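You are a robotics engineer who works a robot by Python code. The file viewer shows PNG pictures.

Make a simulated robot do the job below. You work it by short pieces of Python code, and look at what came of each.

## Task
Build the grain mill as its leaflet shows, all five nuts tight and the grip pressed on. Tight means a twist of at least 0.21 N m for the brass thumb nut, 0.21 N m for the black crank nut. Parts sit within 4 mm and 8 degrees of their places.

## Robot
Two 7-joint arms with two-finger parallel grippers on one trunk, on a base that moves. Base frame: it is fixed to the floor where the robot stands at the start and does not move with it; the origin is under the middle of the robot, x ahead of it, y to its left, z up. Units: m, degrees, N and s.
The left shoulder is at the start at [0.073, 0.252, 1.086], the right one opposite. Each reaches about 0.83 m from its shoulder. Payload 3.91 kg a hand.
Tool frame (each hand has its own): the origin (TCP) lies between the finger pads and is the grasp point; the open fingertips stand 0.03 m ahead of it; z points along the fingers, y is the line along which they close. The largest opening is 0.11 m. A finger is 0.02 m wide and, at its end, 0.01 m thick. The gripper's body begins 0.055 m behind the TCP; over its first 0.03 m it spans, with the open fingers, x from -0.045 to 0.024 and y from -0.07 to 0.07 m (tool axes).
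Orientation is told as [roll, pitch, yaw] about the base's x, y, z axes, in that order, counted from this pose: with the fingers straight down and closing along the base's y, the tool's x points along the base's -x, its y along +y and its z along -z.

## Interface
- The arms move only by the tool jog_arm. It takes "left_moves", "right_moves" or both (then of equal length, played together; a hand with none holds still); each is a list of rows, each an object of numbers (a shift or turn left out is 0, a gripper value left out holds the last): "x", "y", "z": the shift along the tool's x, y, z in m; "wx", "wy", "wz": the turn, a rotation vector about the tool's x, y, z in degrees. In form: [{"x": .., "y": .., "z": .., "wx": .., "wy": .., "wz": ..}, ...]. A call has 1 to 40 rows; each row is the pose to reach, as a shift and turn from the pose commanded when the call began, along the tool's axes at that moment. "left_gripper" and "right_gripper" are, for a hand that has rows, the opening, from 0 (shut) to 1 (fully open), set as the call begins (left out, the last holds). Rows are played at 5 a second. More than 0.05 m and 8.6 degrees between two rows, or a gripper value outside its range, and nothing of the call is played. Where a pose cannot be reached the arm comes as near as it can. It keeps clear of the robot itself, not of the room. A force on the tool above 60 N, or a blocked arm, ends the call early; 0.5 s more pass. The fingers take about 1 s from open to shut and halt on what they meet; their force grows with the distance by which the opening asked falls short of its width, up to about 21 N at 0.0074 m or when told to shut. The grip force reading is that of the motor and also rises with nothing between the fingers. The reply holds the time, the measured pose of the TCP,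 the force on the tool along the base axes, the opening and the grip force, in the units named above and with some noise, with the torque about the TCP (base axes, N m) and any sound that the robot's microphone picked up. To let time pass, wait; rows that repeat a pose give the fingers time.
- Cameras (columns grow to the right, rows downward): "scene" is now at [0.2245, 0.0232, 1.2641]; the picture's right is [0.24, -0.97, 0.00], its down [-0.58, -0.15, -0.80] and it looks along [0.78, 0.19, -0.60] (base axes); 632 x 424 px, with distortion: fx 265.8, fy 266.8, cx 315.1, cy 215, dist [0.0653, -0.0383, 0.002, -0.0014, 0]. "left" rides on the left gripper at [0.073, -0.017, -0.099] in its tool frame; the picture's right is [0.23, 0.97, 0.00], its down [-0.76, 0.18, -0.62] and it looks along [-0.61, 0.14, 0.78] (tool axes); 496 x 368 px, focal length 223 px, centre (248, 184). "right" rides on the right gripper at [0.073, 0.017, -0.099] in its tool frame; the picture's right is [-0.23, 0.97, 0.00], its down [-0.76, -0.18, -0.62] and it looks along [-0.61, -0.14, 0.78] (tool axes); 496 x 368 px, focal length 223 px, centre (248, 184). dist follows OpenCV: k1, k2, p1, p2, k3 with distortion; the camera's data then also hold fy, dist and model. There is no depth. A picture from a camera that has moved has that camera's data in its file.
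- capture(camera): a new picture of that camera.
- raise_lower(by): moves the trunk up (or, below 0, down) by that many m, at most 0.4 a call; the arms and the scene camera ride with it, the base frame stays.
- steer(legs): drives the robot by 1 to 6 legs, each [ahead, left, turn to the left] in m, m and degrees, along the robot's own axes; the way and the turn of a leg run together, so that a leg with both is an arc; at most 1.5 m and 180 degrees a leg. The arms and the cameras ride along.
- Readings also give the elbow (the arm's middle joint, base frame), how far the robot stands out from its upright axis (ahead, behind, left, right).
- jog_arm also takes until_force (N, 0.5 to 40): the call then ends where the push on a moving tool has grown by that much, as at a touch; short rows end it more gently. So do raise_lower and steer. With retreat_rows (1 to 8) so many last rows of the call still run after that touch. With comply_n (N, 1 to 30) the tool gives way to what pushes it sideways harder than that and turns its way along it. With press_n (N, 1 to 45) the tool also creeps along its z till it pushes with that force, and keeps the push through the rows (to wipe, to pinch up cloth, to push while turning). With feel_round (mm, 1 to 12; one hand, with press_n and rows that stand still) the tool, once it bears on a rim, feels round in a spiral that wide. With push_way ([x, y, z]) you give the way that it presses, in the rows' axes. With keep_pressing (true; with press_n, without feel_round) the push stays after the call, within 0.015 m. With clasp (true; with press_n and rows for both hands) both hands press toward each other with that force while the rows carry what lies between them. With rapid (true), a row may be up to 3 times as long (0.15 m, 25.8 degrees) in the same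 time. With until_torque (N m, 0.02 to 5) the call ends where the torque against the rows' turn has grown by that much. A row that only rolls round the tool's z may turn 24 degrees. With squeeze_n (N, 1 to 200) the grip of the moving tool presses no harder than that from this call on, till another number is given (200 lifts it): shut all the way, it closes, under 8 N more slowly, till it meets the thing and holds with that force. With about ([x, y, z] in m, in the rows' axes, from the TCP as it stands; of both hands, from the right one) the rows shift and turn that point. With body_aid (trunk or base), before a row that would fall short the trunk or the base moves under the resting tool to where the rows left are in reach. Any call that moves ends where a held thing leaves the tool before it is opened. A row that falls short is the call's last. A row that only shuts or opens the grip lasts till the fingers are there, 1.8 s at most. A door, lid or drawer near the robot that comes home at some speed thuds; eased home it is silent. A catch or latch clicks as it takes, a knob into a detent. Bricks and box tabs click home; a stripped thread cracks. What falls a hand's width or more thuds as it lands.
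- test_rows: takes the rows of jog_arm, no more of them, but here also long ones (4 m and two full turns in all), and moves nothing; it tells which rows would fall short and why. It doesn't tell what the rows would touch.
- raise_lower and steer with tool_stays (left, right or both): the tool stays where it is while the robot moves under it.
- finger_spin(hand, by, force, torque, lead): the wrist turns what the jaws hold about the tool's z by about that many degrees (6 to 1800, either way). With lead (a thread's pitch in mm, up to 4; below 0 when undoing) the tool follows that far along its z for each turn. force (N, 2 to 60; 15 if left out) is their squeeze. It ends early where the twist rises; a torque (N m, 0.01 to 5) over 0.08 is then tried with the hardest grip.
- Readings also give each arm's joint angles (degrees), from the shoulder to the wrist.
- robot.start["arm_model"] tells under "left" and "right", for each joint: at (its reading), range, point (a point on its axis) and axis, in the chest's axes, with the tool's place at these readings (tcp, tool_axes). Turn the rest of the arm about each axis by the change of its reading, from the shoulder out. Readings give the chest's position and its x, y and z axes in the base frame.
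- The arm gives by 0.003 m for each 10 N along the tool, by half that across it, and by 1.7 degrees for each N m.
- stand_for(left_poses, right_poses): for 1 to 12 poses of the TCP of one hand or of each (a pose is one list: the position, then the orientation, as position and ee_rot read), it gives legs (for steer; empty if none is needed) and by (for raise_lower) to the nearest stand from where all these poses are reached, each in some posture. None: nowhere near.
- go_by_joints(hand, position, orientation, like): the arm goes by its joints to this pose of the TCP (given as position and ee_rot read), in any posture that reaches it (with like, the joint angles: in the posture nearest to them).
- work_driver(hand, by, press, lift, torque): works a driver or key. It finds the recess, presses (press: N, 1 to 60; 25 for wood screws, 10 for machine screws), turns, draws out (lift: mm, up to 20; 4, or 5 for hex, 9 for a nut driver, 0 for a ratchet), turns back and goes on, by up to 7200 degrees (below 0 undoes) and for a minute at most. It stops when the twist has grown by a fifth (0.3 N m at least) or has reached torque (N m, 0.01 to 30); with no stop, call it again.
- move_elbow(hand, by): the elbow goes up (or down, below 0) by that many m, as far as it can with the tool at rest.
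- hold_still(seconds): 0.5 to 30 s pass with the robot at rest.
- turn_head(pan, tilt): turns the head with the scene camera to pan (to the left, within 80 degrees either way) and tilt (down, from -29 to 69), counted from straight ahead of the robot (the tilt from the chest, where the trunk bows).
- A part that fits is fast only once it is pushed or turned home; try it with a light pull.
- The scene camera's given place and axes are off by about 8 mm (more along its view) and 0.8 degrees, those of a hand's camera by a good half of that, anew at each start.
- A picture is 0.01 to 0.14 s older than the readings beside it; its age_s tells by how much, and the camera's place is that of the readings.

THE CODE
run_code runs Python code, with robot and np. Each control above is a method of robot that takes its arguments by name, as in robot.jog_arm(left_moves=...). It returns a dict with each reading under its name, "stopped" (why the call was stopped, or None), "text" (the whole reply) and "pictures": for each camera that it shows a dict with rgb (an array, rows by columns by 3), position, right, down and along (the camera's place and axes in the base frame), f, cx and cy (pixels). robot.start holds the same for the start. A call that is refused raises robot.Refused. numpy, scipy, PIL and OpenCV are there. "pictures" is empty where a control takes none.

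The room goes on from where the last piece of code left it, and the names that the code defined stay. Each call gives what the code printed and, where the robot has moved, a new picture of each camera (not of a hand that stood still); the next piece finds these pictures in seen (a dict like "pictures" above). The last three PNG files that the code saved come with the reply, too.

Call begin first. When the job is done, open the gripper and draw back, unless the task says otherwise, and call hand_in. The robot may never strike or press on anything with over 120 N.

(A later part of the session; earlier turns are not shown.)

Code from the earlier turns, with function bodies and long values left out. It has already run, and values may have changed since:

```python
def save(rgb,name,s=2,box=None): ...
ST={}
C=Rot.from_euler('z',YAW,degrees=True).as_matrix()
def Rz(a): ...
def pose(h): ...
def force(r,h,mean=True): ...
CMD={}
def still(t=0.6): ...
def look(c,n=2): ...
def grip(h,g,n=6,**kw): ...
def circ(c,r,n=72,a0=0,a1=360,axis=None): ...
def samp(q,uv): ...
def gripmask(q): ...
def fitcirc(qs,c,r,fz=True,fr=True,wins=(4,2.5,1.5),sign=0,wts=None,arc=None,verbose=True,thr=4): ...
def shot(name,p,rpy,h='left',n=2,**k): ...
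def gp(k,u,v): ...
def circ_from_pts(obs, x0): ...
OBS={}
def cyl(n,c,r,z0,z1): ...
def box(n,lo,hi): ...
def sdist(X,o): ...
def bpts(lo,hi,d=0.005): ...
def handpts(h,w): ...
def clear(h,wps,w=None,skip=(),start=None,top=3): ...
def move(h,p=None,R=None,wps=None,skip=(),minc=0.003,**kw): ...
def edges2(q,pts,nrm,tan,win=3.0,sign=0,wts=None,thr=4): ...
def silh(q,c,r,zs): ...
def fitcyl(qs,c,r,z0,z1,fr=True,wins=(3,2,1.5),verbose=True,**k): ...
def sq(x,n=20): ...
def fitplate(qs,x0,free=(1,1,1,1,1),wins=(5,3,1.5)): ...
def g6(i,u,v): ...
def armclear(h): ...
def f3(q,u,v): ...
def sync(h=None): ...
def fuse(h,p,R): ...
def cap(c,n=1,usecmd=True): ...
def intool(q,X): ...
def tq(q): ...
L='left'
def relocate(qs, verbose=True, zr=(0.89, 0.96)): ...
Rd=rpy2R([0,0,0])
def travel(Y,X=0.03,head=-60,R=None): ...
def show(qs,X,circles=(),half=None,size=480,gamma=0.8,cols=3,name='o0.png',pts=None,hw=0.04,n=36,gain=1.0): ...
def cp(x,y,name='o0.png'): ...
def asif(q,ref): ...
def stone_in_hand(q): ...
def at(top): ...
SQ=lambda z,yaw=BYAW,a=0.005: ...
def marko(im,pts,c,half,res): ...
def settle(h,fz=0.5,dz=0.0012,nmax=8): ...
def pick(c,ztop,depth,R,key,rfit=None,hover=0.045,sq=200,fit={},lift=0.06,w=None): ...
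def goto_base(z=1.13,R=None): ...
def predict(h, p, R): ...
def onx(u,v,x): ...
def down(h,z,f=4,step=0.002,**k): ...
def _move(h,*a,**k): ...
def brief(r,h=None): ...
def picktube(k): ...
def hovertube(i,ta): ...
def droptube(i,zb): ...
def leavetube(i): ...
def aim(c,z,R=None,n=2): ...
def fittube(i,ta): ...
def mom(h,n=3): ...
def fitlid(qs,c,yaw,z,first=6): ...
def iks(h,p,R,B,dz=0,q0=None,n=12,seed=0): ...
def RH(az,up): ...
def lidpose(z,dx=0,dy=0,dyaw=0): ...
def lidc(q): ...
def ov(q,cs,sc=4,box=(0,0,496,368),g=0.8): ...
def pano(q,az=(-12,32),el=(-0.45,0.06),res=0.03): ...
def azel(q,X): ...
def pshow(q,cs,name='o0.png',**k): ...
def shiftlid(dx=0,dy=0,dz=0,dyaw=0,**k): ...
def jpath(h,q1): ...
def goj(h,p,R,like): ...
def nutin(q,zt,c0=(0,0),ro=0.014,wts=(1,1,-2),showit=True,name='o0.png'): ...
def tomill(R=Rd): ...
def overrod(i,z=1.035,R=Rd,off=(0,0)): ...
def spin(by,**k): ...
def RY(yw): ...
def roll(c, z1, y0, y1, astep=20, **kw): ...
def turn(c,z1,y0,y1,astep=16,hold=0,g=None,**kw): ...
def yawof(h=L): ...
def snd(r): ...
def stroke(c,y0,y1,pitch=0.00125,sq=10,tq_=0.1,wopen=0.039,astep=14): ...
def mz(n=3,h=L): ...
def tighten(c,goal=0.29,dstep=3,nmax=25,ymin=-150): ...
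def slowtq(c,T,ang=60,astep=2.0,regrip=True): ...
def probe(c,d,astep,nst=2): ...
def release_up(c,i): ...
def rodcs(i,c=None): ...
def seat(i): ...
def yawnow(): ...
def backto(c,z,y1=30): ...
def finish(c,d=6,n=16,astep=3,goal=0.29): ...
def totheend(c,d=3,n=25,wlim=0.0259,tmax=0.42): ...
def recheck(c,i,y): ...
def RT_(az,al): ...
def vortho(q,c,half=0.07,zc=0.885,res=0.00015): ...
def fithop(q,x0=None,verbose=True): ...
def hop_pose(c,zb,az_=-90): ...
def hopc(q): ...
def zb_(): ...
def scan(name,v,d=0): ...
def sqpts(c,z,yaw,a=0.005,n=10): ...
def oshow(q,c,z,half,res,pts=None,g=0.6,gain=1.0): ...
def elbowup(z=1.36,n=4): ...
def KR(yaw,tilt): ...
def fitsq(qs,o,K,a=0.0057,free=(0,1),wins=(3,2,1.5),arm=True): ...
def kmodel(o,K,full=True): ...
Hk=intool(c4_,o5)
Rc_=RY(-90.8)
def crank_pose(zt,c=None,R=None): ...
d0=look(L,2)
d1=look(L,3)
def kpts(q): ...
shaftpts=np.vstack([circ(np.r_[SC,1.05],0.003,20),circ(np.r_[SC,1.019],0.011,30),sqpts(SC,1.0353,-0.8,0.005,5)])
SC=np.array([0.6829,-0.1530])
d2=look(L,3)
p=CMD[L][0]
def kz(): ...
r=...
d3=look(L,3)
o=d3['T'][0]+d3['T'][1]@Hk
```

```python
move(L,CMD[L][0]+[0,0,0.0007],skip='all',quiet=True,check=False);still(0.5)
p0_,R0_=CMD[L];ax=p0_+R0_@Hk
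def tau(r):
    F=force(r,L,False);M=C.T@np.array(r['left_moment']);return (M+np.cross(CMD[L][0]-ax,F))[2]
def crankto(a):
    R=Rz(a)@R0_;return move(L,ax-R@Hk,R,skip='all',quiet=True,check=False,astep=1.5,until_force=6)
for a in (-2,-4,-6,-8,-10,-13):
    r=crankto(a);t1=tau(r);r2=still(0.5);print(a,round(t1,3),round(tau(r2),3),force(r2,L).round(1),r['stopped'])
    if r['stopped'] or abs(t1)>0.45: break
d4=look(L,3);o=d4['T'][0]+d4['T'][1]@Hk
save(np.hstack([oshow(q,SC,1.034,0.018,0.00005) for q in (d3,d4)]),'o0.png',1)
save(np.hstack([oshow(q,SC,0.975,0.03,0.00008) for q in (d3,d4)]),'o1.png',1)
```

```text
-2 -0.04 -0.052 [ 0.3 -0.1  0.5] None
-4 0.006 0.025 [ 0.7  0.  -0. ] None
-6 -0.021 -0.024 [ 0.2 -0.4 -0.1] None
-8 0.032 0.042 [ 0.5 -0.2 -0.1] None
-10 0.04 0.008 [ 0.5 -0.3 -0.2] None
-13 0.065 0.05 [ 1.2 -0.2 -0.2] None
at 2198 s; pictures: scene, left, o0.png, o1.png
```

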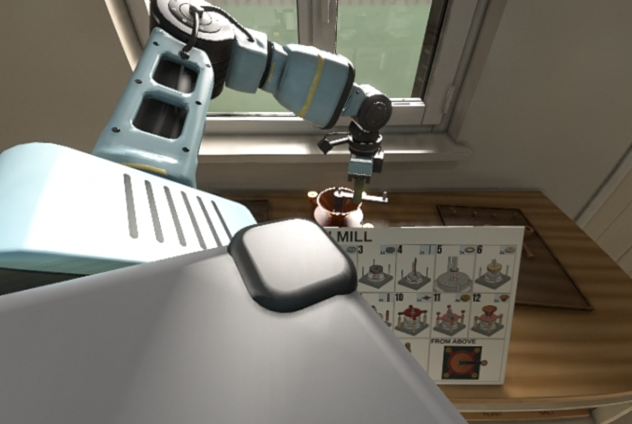

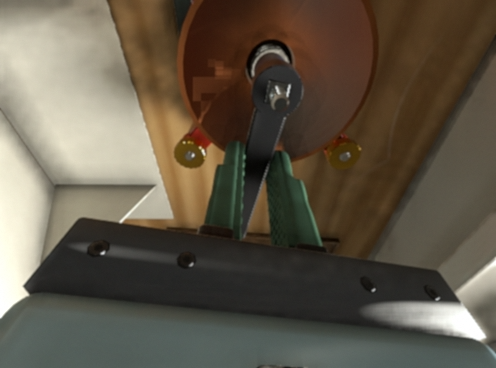

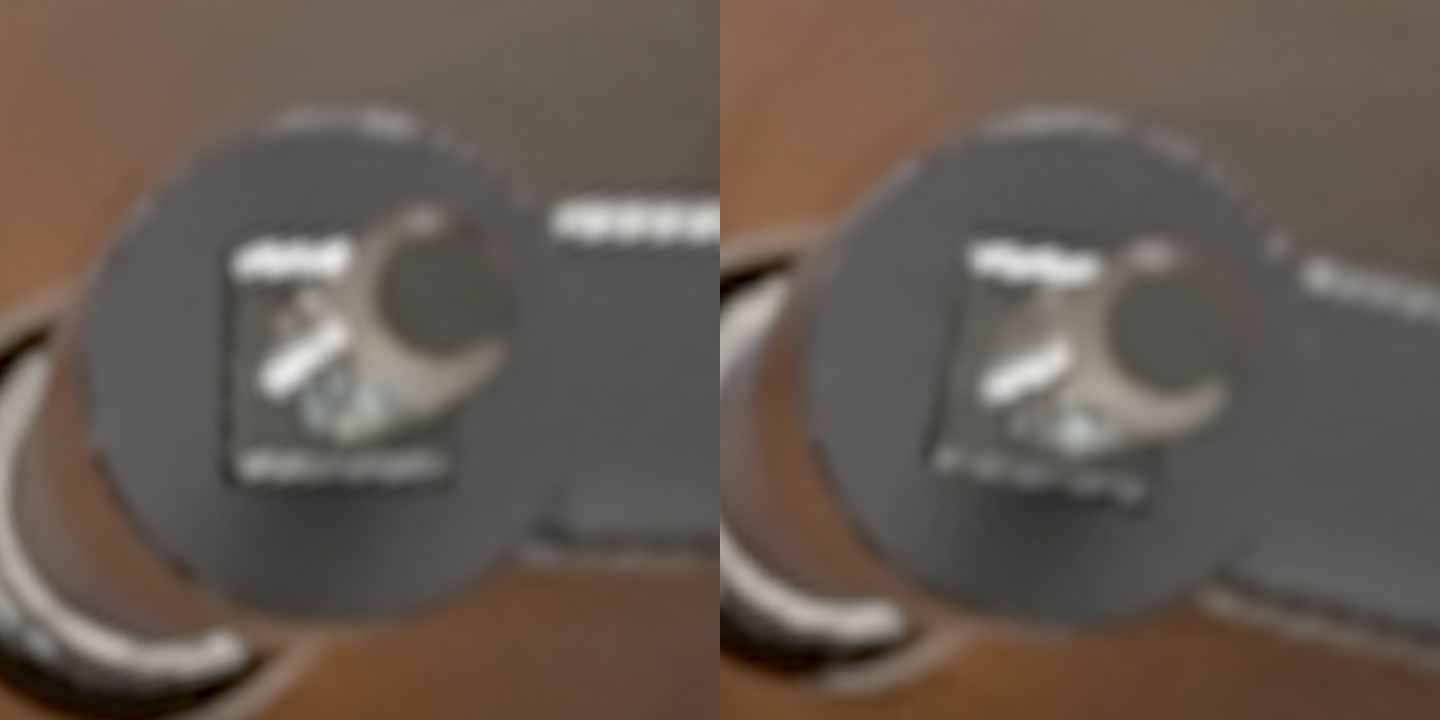

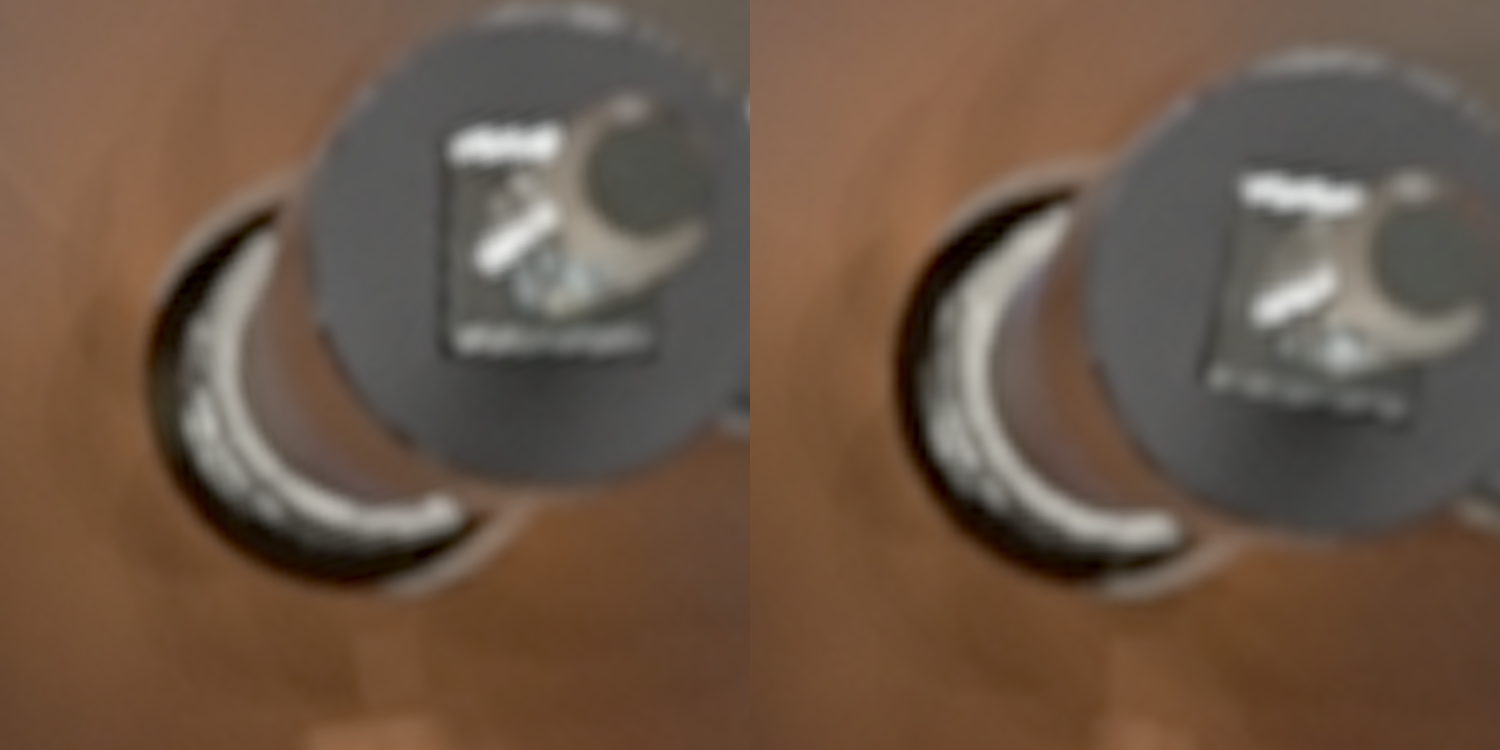

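```python
for a in (-6,4,0):
    r=crankto(a);print(a,round(tau(r),3),r['stopped'])
still(0.5);d5=look(L,2)
r=grip(L,0.032/0.11,n=4);brief(r,L);d6=look(L,2)
move(L,CMD[L][0]+[0,0,0.05],skip='all',quiet=True,step=0.01);d7=look(L,3)
OBS['crankin']=('b',np.array([0.668,-0.27,1.019]),np.array([0.697,-0.139,1.036]));OBS['pinin']=('c',0.681,-0.259,0.006,1.03,1.056)
Kin=KR(-90.8,0);oin=np.r_[SC,1.034]
show([d6,d7],oin+Kin[:,0]*0.05,pts=kmodel(oin,Kin,False),hw=0.08,size=900,gamma=0.7)
```

```text
-6 -0.021 None
4 -0.011 None
0 -0.045 None
left p [ 0.6808 -0.1989  1.0552] rot [  0.    0.1 -90.7] F [-0.1 -0.1 -0.3] M [-0.01  0.03 -0.04] w 0.0321 gf 0.0 elb [0.57 0.06 1.36] q [-31 123  20  90 116 -65 -19]
at 2207 s; pictures: scene, left, o0.png
```

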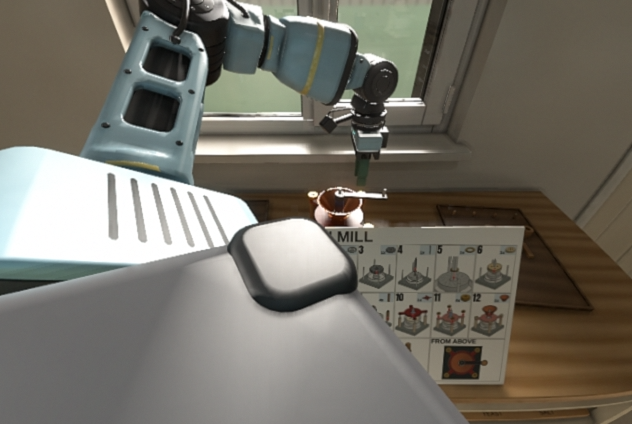

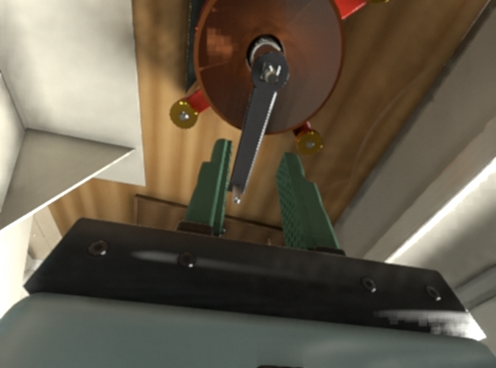

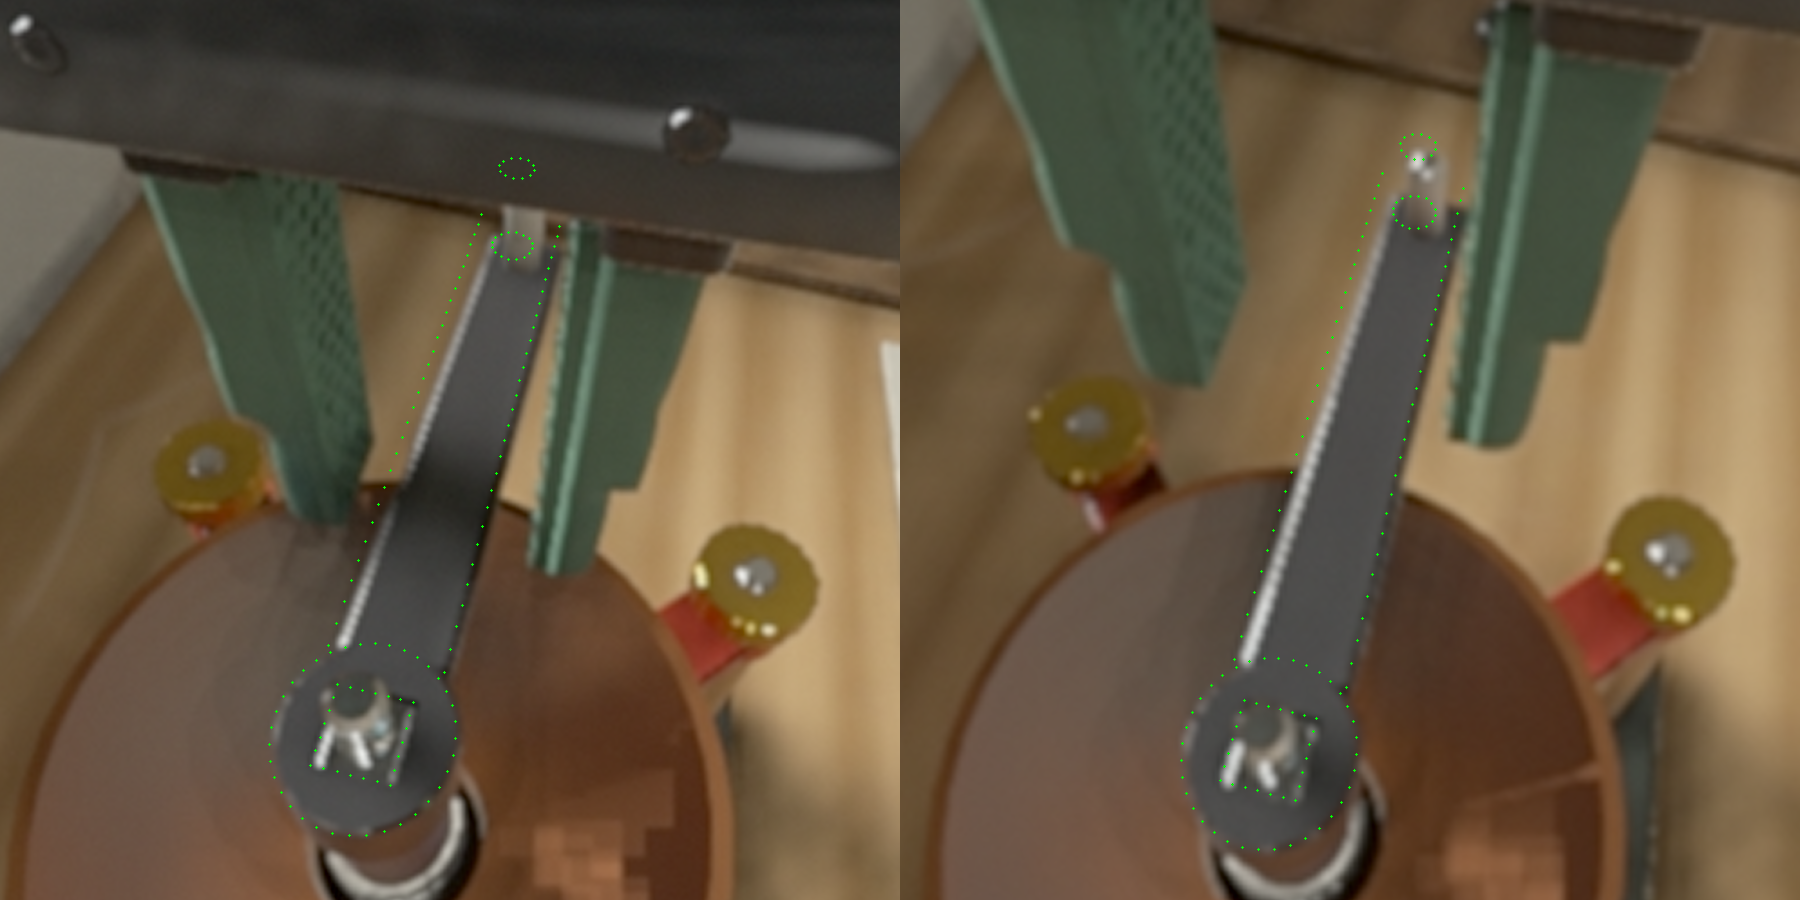

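```python
move(L,[0.66,-0.10,1.18],RY(-45),quiet=True);move(L,[0.65,-0.06,1.20],Rd,quiet=True);elbowup(1.38)
r=travel(-0.74,R=Rd);brief(r,L)
move(L,[0.68,-0.63,1.05],RY(-30),quiet=True,grip=0.5);print(armclear(L))
for yw in (-96,-60,-30):
    print(predict(L,np.array([0.679,-0.522,0.891]),RY(yw)),clear(L,[(np.array([0.679,-0.522,0.891]),RY(yw))],w=0.042,skip=('blk','counter'),start=(np.array([0.679,-0.522,0.95]),RY(yw))))
e0=shot('e0',[0.70,-0.56,0.97],[0,0,-10]);print(armclear(L))
e1=shot('e1',[0.685,-0.555,0.965],[0,0,-96]);print(armclear(L))
BK=np.array([0.6789,-0.5219,0.872]);GP=np.array([0.6906,-0.5811,0.903])
BK,rb=fitcirc([e0,e1],BK,0.0035,wins=(4,2.5,1.5),sign=1,wts=(.33,.33,.33),thr=1.5)
show([e0,e1],(BK+GP)/2,circles=[(BK,0.013),(BK,rb),(GP,0.013),(GP-[0,0,0.046],0.013)],hw=0.06,size=900,gamma=0.55,gain=1.3)
```

```text
elbow [0.49 0.2  1.43] [24.6, 125.2, -16.7, 105.5, 123.0, -79.9, 63.8] [0.19, 0.297, 0.243]
base [  0.0295  -0.7401 -60.5   ] stopped None [0.411, 0.28, 0.606, 0.628] [0.1927, -0.7167, 1.2443]
['stops so far: 1']
left p [ 0.6547 -0.7514  1.2185] rot [ 0.1  0.  -0.3] F [ 0.3  0.2 -0.3] M [0.01 0.02 0.02] w 0.0321 gf 0.1 elb [ 0.49 -0.49  1.44] q [ 24 127 -15 104 125 -82  62]
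[0.162, 0.177, 0.162]
([0.122, 0.124, 0.077], array([ 49., 112., -92.,  99., 107., -37., -57.]), array([ 0.51, -0.42,  1.32])) [('blockA', 0.0105), ('grip', 0.0307), ('leaflet', 0.1242)]
([0.125, 0.129, 0.08], array([ 46., 112., -90.,  99., 109., -36., -22.]), array([ 0.51, -0.43,  1.32])) [('blockA', 0.0109), ('grip', 0.03), ('blockB', 0.1028)]
([0.128, 0.133, 0.083], array([ 42., 112., -88.,  99., 110., -35.,   7.]), array([ 0.52, -0.43,  1.33])) [('grip', 0.0129), ('blockA', 0.0249), ('blockB', 0.0968)]
[0.149, 0.159, 0.124]
[0.141, 0.146, 0.106]
circle [ 0.6788 -0.5219  0.8733] D 0.0081 n [60, 48] med 0.08
at 2224 s; pictures: scene, right, left, o0.png
```

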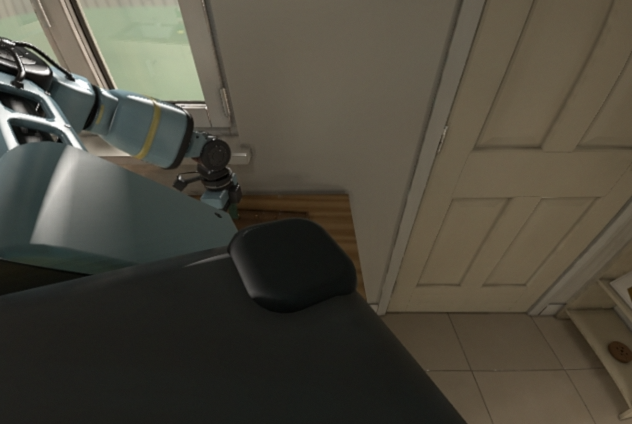

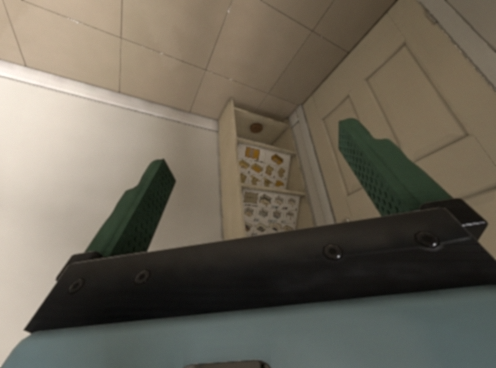

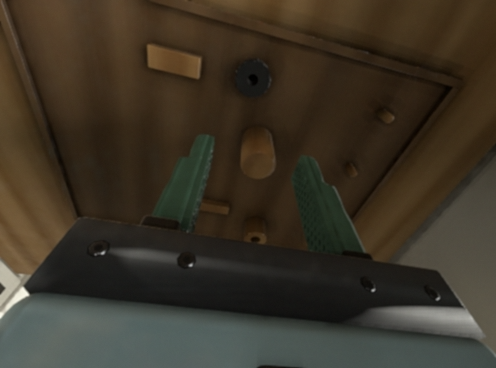

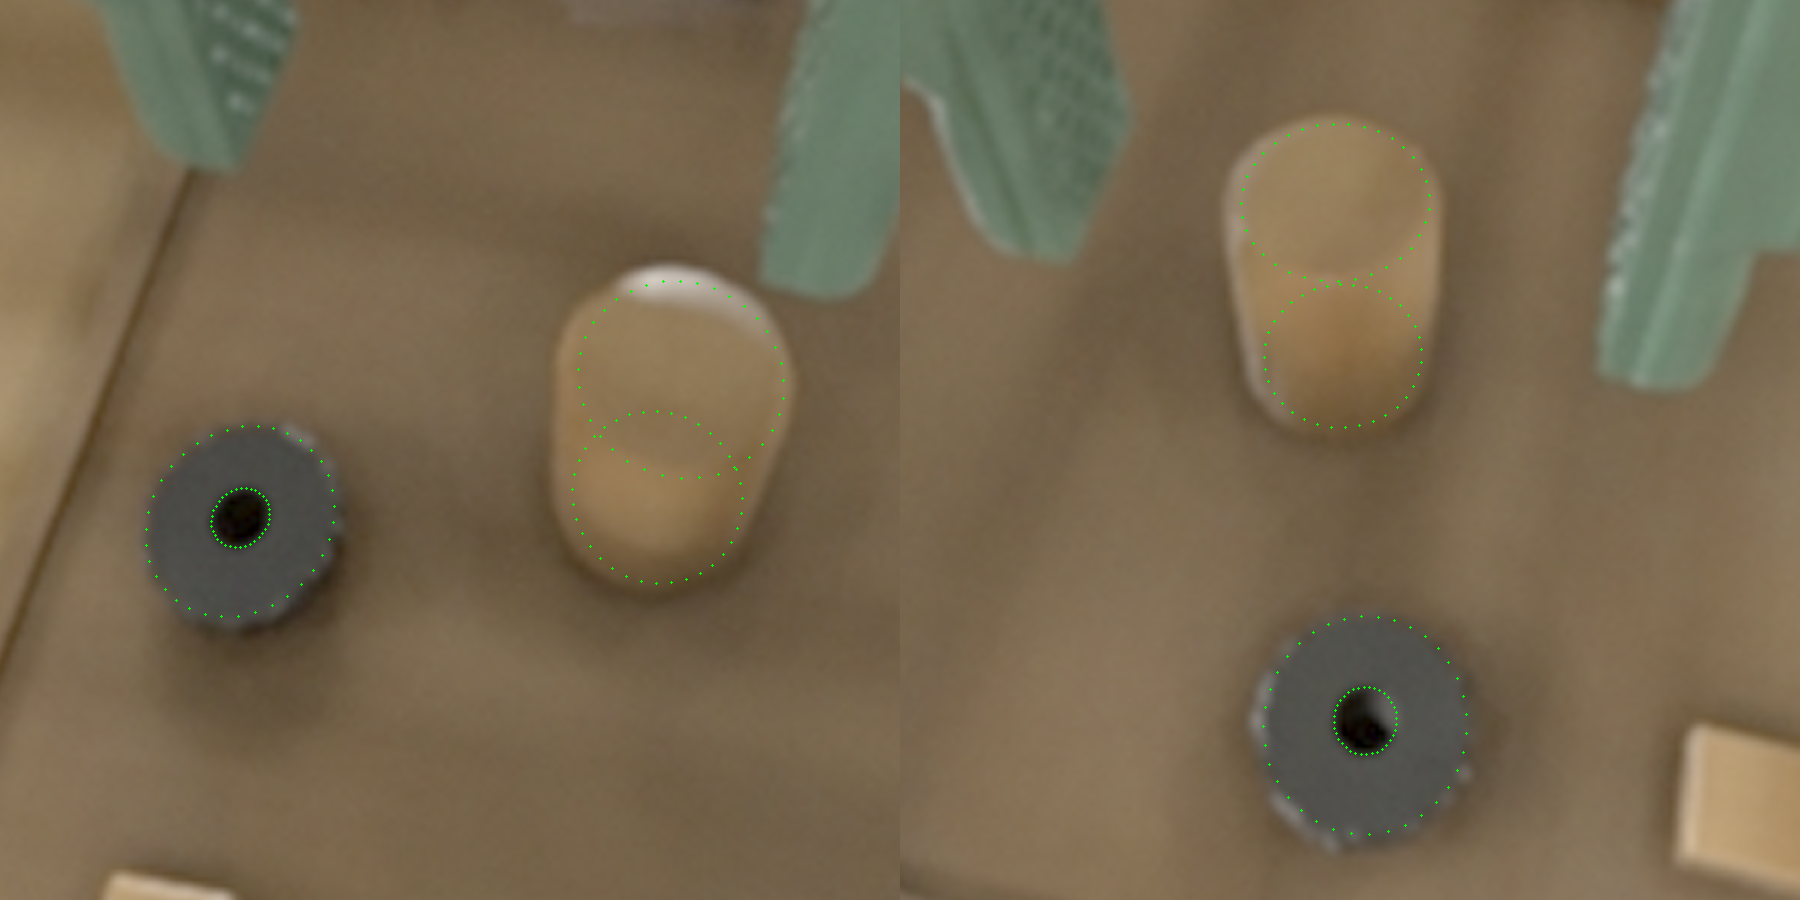

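```python
GPf,rg=fitcyl([e0,e1],GP,0.015,0.865,0.895,sign=-1,wts=(1,0,-0.5),thr=2)
GP=np.r_[GPf,0.903];OBS['grip']=('c',GP[0],GP[1],0.0155,0.85,0.904)
R=RY(-96)
move(L,[BK[0],BK[1]-0.01,0.96],R,quiet=True,grip=0.38,hold=2)
qg,q,zt=pick(np.r_[BK[:2],0.8728],0.8728,0.011,R,'blk',rfit=0.004,fit=dict(sign=1,wts=(.33,.33,.33),thr=1.5),hover=0.035)
print(zt);t=tq(q);h,rh=fitcirc([t],np.r_[0,0,zt],0.004,fz=False,wins=(4,2.5,1.5),sign=1,wts=(.33,.33,.33),thr=1.5)
show([t],h,circles=[(h,rh),(h,0.014)],hw=0.03,size=600,gamma=0.55,gain=1.3)
```

```text
cyl [ 0.6911 -0.5803] D 0.0302 n [40, 40] med 0.09
circle [ 0.6791 -0.5218  0.8728] D 0.008 n [60] med 0.12
hover offset mm [0.23 0.1 ]
clear [('counter', 0.0028), ('blockA', 0.0104), ('grip', 0.0305)]
left p [ 0.6777 -0.5221  0.8917] rot [ -0.1   0.1 -96. ] F [0.1 0.  0.1] M [-0.01  0.01 -0.02] w 0.0259 gf 21.2 elb [ 0.51 -0.42  1.31] q [ 53 112 -94  99 105 -39 -57]
w 0.0259 [-0.1 -0.  -0.2] [0.144, 0.149, 0.096]
-0.018947596577150283
circle [-0.      0.0003 -0.0189] D 0.0082 n [60] med 0.24
at 2234 s; pictures: scene, left, o0.png
```

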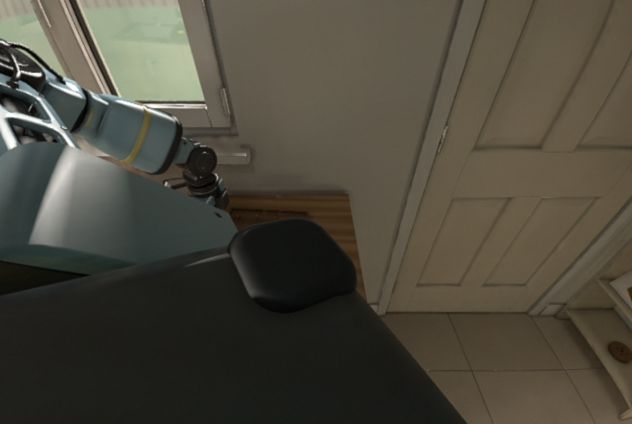

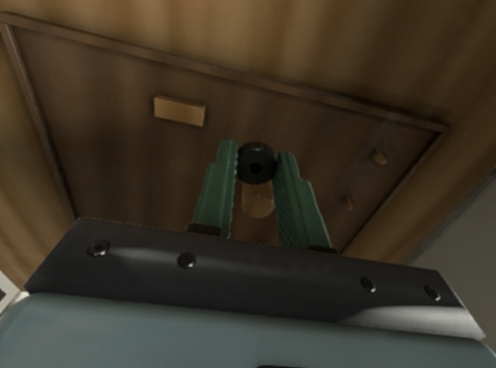

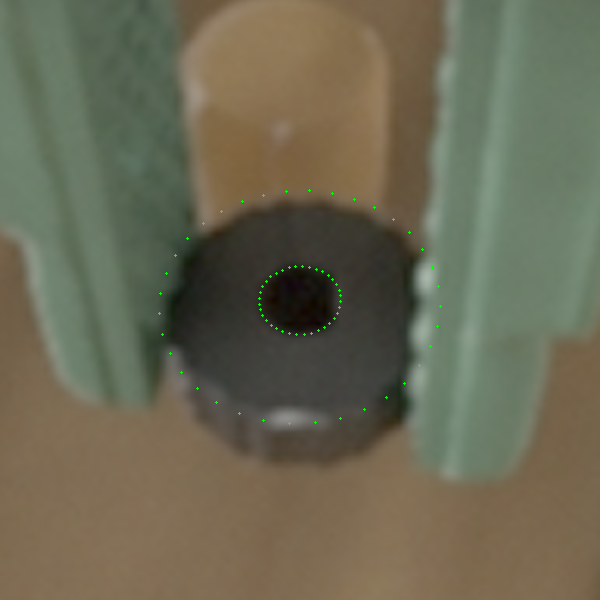

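```python
move(L,[0.68,-0.60,1.02],RY(-45),quiet=True);move(L,[0.66,-0.66,1.1],Rd,quiet=True)
r=travel(-0.05,R=Rd);brief(r,L)
SC=np.array([0.6828,-0.1527])
move(L,[SC[0],SC[1],1.16],Rd,quiet=True);print(armclear(L),ST['left_joint angles'])
move(L,[SC[0],SC[1],1.135],Rd,quiet=True);q1=look(L,3)
q=aim(SC,1.10,Rd)
scs=[(np.r_[SC,1.0505],0.003),(np.r_[SC,1.034],0.004),(np.r_[SC,1.034],0.013)]
show([q1,q],np.r_[SC,1.05],circles=scs,hw=0.03,size=700)
```

```text
base [  0.0337  -0.0496 -60.5   ] stopped None [0.41, 0.28, 0.627, 0.628] [0.044, -0.0437, 1.245]
['stops so far: 1']
left p [0.6515 0.0292 1.2186] rot [-0.  -0.2  0. ] F [ 0.1  0.1 -0.2] M [ 0.03  0.   -0.04] w 0.0259 gf 20.6 elb [0.44 0.25 1.44] q [ 42 133 -36 108 126 -81  52]
[0.173, 0.259, 0.234] [-4.4, 128.1, 1.6, 94.3, 126.6, -71.8, 65.0]
aim: cmd err [-0.31  0.41] picture pose err [-0.61  0.79]
aim: cmd err [-0.03  0.13] picture pose err [-0.03  0.26]
at 2249 s; pictures: scene, right, left, o0.png
```

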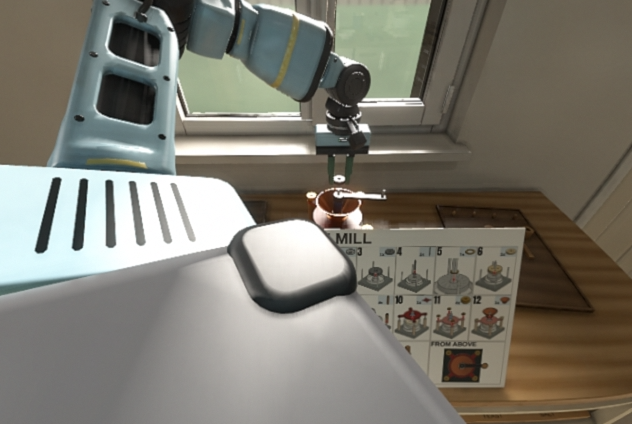

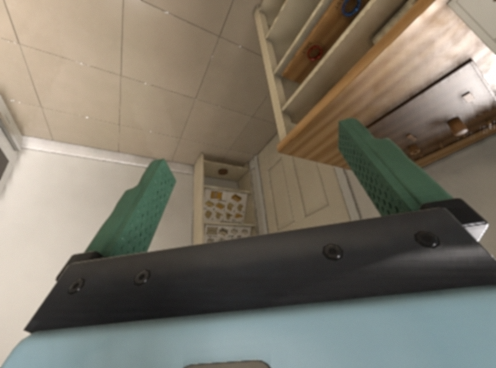

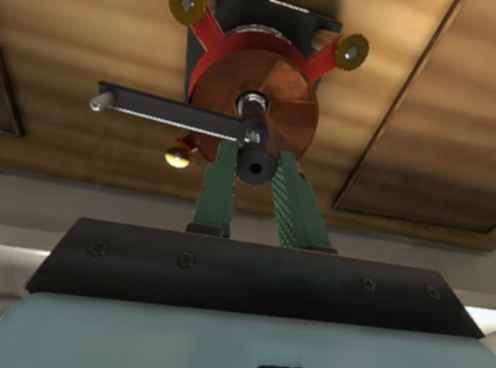

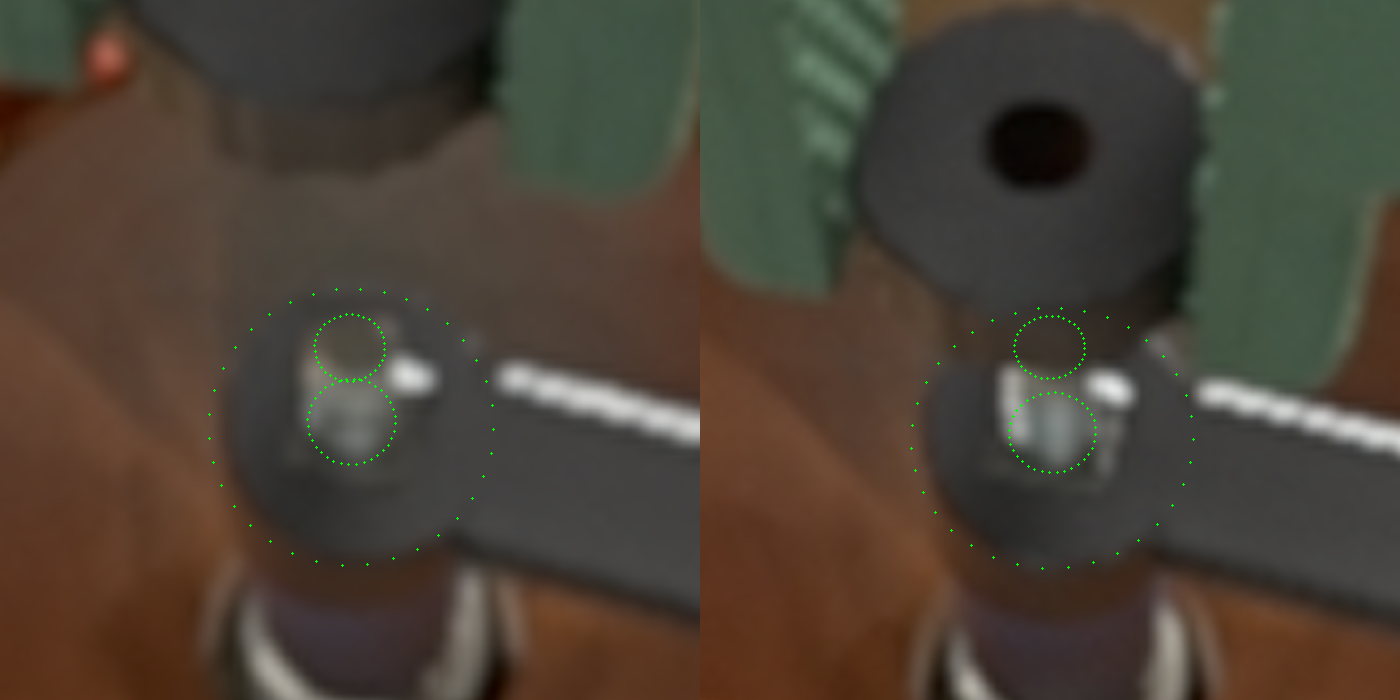

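```python
p=CMD[L][0];move(L,[p[0],p[1]-0.0006,1.09],skip='all',quiet=True)
r=down(L,1.0765,3,step=0.001);print(pose(L)[0],force(r,L).round(1),r['stopped'])
if not r['stopped']: print(settle(L,fz=1.8,dz=0.0007,nmax=12))
q=look(L,3);print(CMD[L][0],q['T'][0])
show([q],np.r_[SC,1.05],circles=scs,hw=0.03,size=700)
```

```text
[ 0.6838 -0.1525  1.0762] [ 0.4 -0.1  0.3] None
1.0757 [-0.3 -0.1 -0. ]
1.0758 [ 0.1 -0.3  0.2]
1.0749 [-0.4  0.3 -0.5]
1.0721 [-0.   0.4 -0.4]
1.0721 [-0.3  0.5  0.2]
1.0721 [0.1 0.8 2.6]
True
[ 0.683  -0.1532  1.0724] [ 0.683  -0.1534  1.0726]
at 2259 s; pictures: scene, left, o0.png
```

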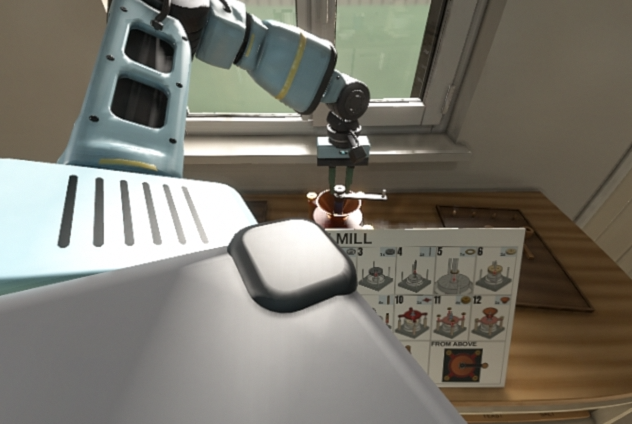

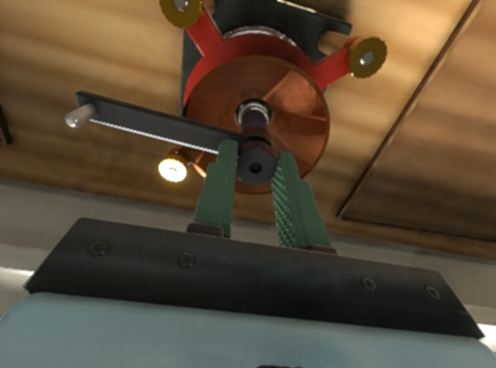

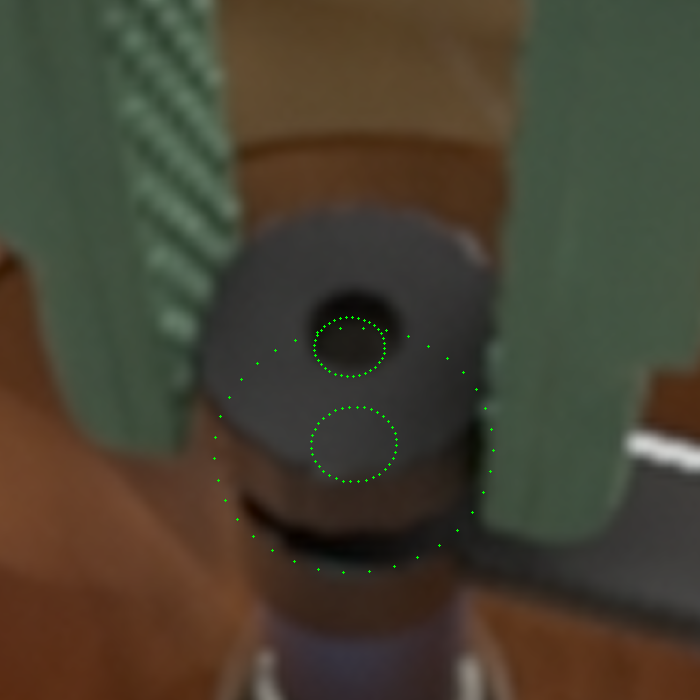

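```python
r=spin(360,lead=1.25,torque=0.1,force=10);still(0.6);sync(L);q=look(L);print(CMD[L][0],ST['right_position'],armclear(L))
save(oshow(q,SC,1.034,0.13,0.0003,kmodel(oin,Kin,False),g=0.7),'o0.png',1)
show([q],np.r_[SC,1.05],circles=scs,hw=0.03,size=600,name='o1.png')
```

```text
t: 2276.4
fingers rolled: 360.0
strokes: 3
left p [ 0.6821 -0.1538  1.0718] rot [  0.   -0.2 179.8] F [ 0.1 -0.2 -0.3] M [-0.01  0.    0.03] w 0.0394 gf 0.0 elb [0.58 0.13 1.33] q [ -22  109   23   97  105  -76 -105]
  
[ 0.6824 -0.153   1.0717] [0.0753, -0.5241, 1.1994] [0.139, 0.19, 0.164]
at 2278 s; pictures: scene, left, o0.png, o1.png
```

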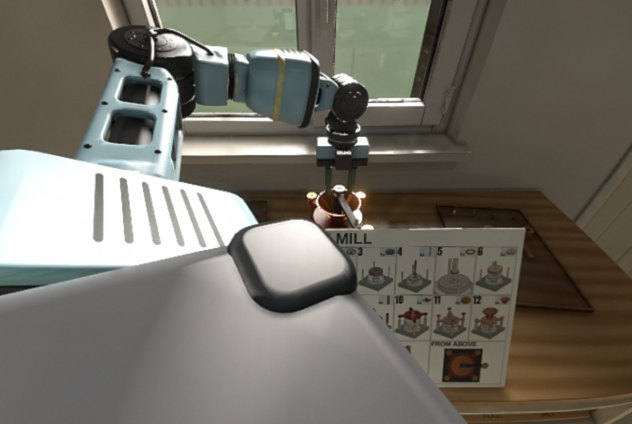

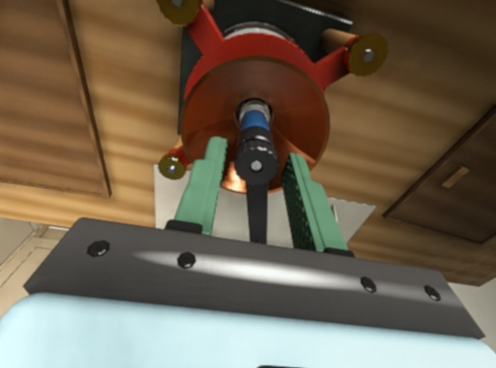

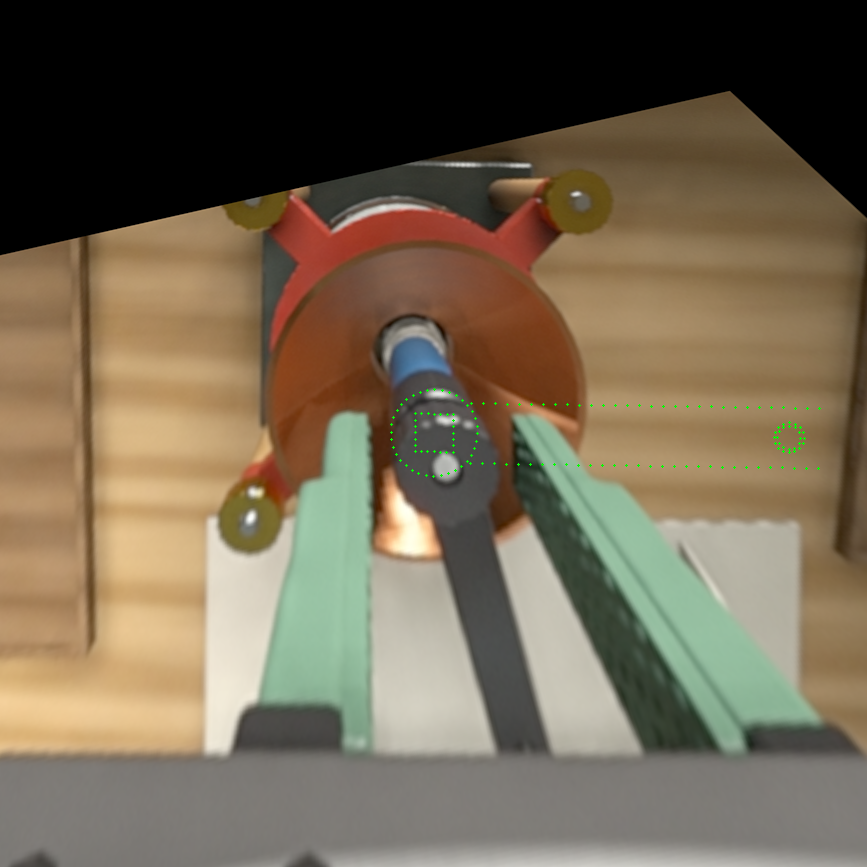

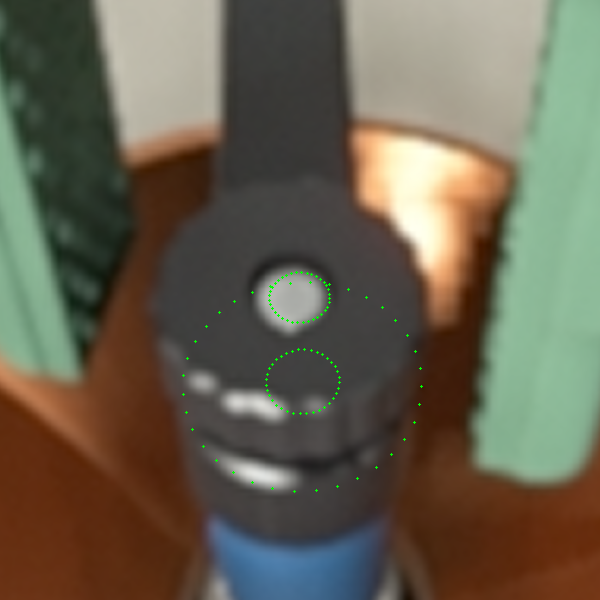

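```python
SC=np.array([0.6826,-0.1528])
move(L,[SC[0],SC[1],1.0712],RY(180),skip='all',quiet=True)
r=spin(720,lead=1.25,torque=0.1,force=10);still(0.6);sync(L);q=look(L);print(CMD[L][0],ST['right_position'],armclear(L))
save(oshow(q,SC,1.034,0.13,0.0003,None,g=0.7),'o0.png',1)
show([q],np.r_[SC,1.05],circles=scs,hw=0.03,size=600,name='o1.png')
```

```text
t: 2323.8
fingers rolled: 720.0
strokes: 5
left p [ 0.6839 -0.1525  1.0707] rot [ -0.1  -0.1 179.8] F [-0.1 -0.   0.2] M [-0.02  0.04  0.01] w 0.0394 gf 0.0 elb [0.58 0.13 1.33] q [ -22  109   24   97  104  -77 -105]
  
[ 0.684  -0.1525  1.0708] [0.0753, -0.5241, 1.1994] [0.138, 0.189, 0.163]
at 2325 s; pictures: scene, o0.png, o1.png
```

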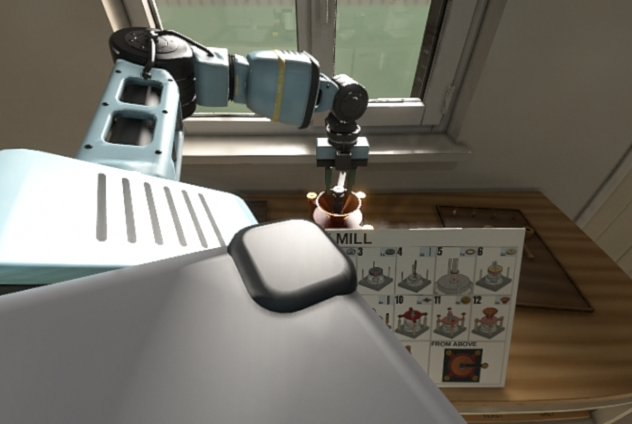

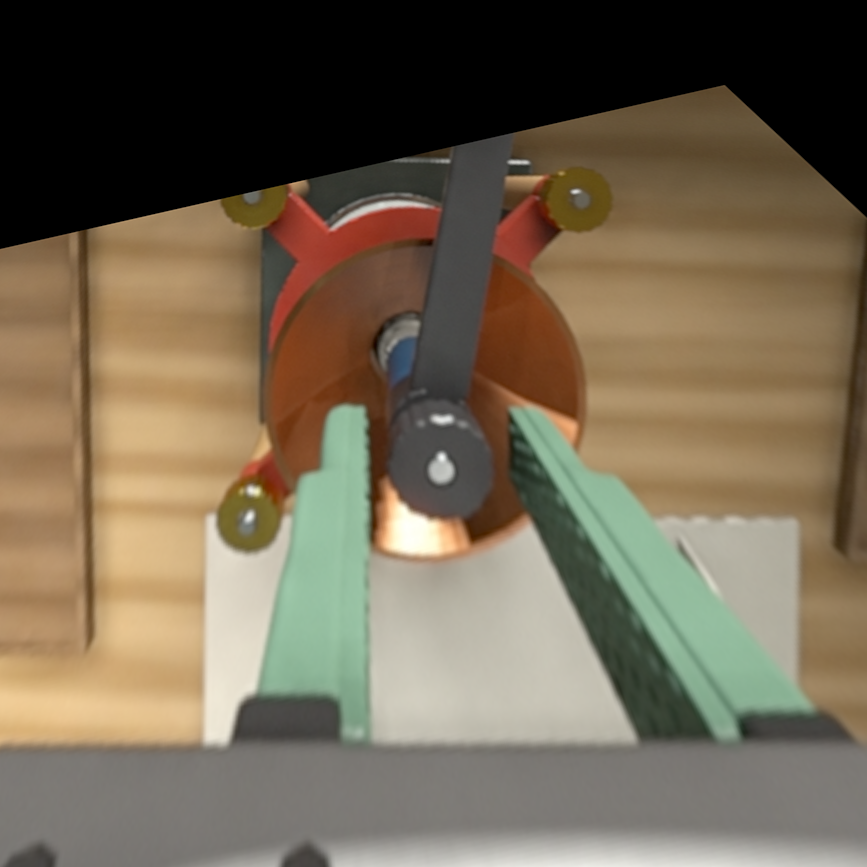

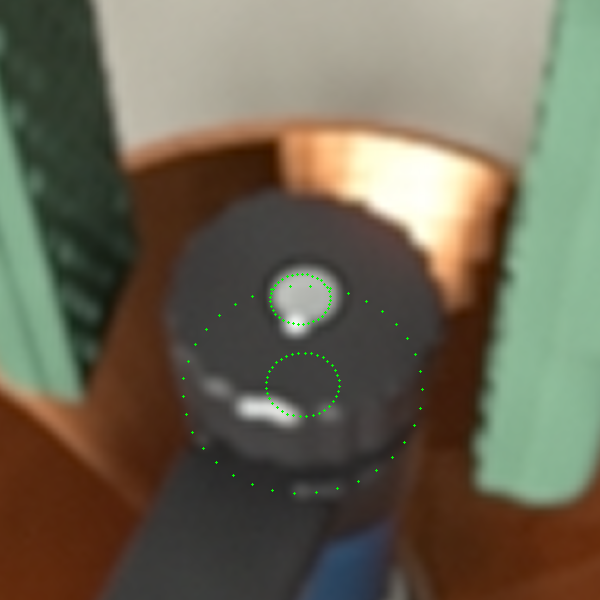

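```python
move(L,[SC[0],SC[1],1.0698],RY(180),skip='all',quiet=True)
r=spin(720,lead=1.0,torque=0.1,force=10);still(0.6);sync(L);q=look(L);print(CMD[L][0],ST['right_position'],armclear(L))
save(oshow(q,SC,1.034,0.13,0.0003,None,g=0.7),'o0.png',1)
show([q],np.r_[SC,1.05],circles=scs,hw=0.03,size=600,name='o1.png')
```

```text
t: 2371.2
fingers rolled: 720.0
strokes: 5
left p [ 0.684  -0.1517  1.0681] rot [  -0.1   -0.1 -179.9] F [-0.2  0.1  0. ] M [0.   0.   0.02] w 0.0394 gf 0.1 elb [0.58 0.13 1.33] q [ -23  109   24   97  104  -76 -105]
  
[ 0.6837 -0.1519  1.0683] [0.0753, -0.5241, 1.1994] [0.138, 0.188, 0.161]
at 2373 s; pictures: scene, o0.png, o1.png
```

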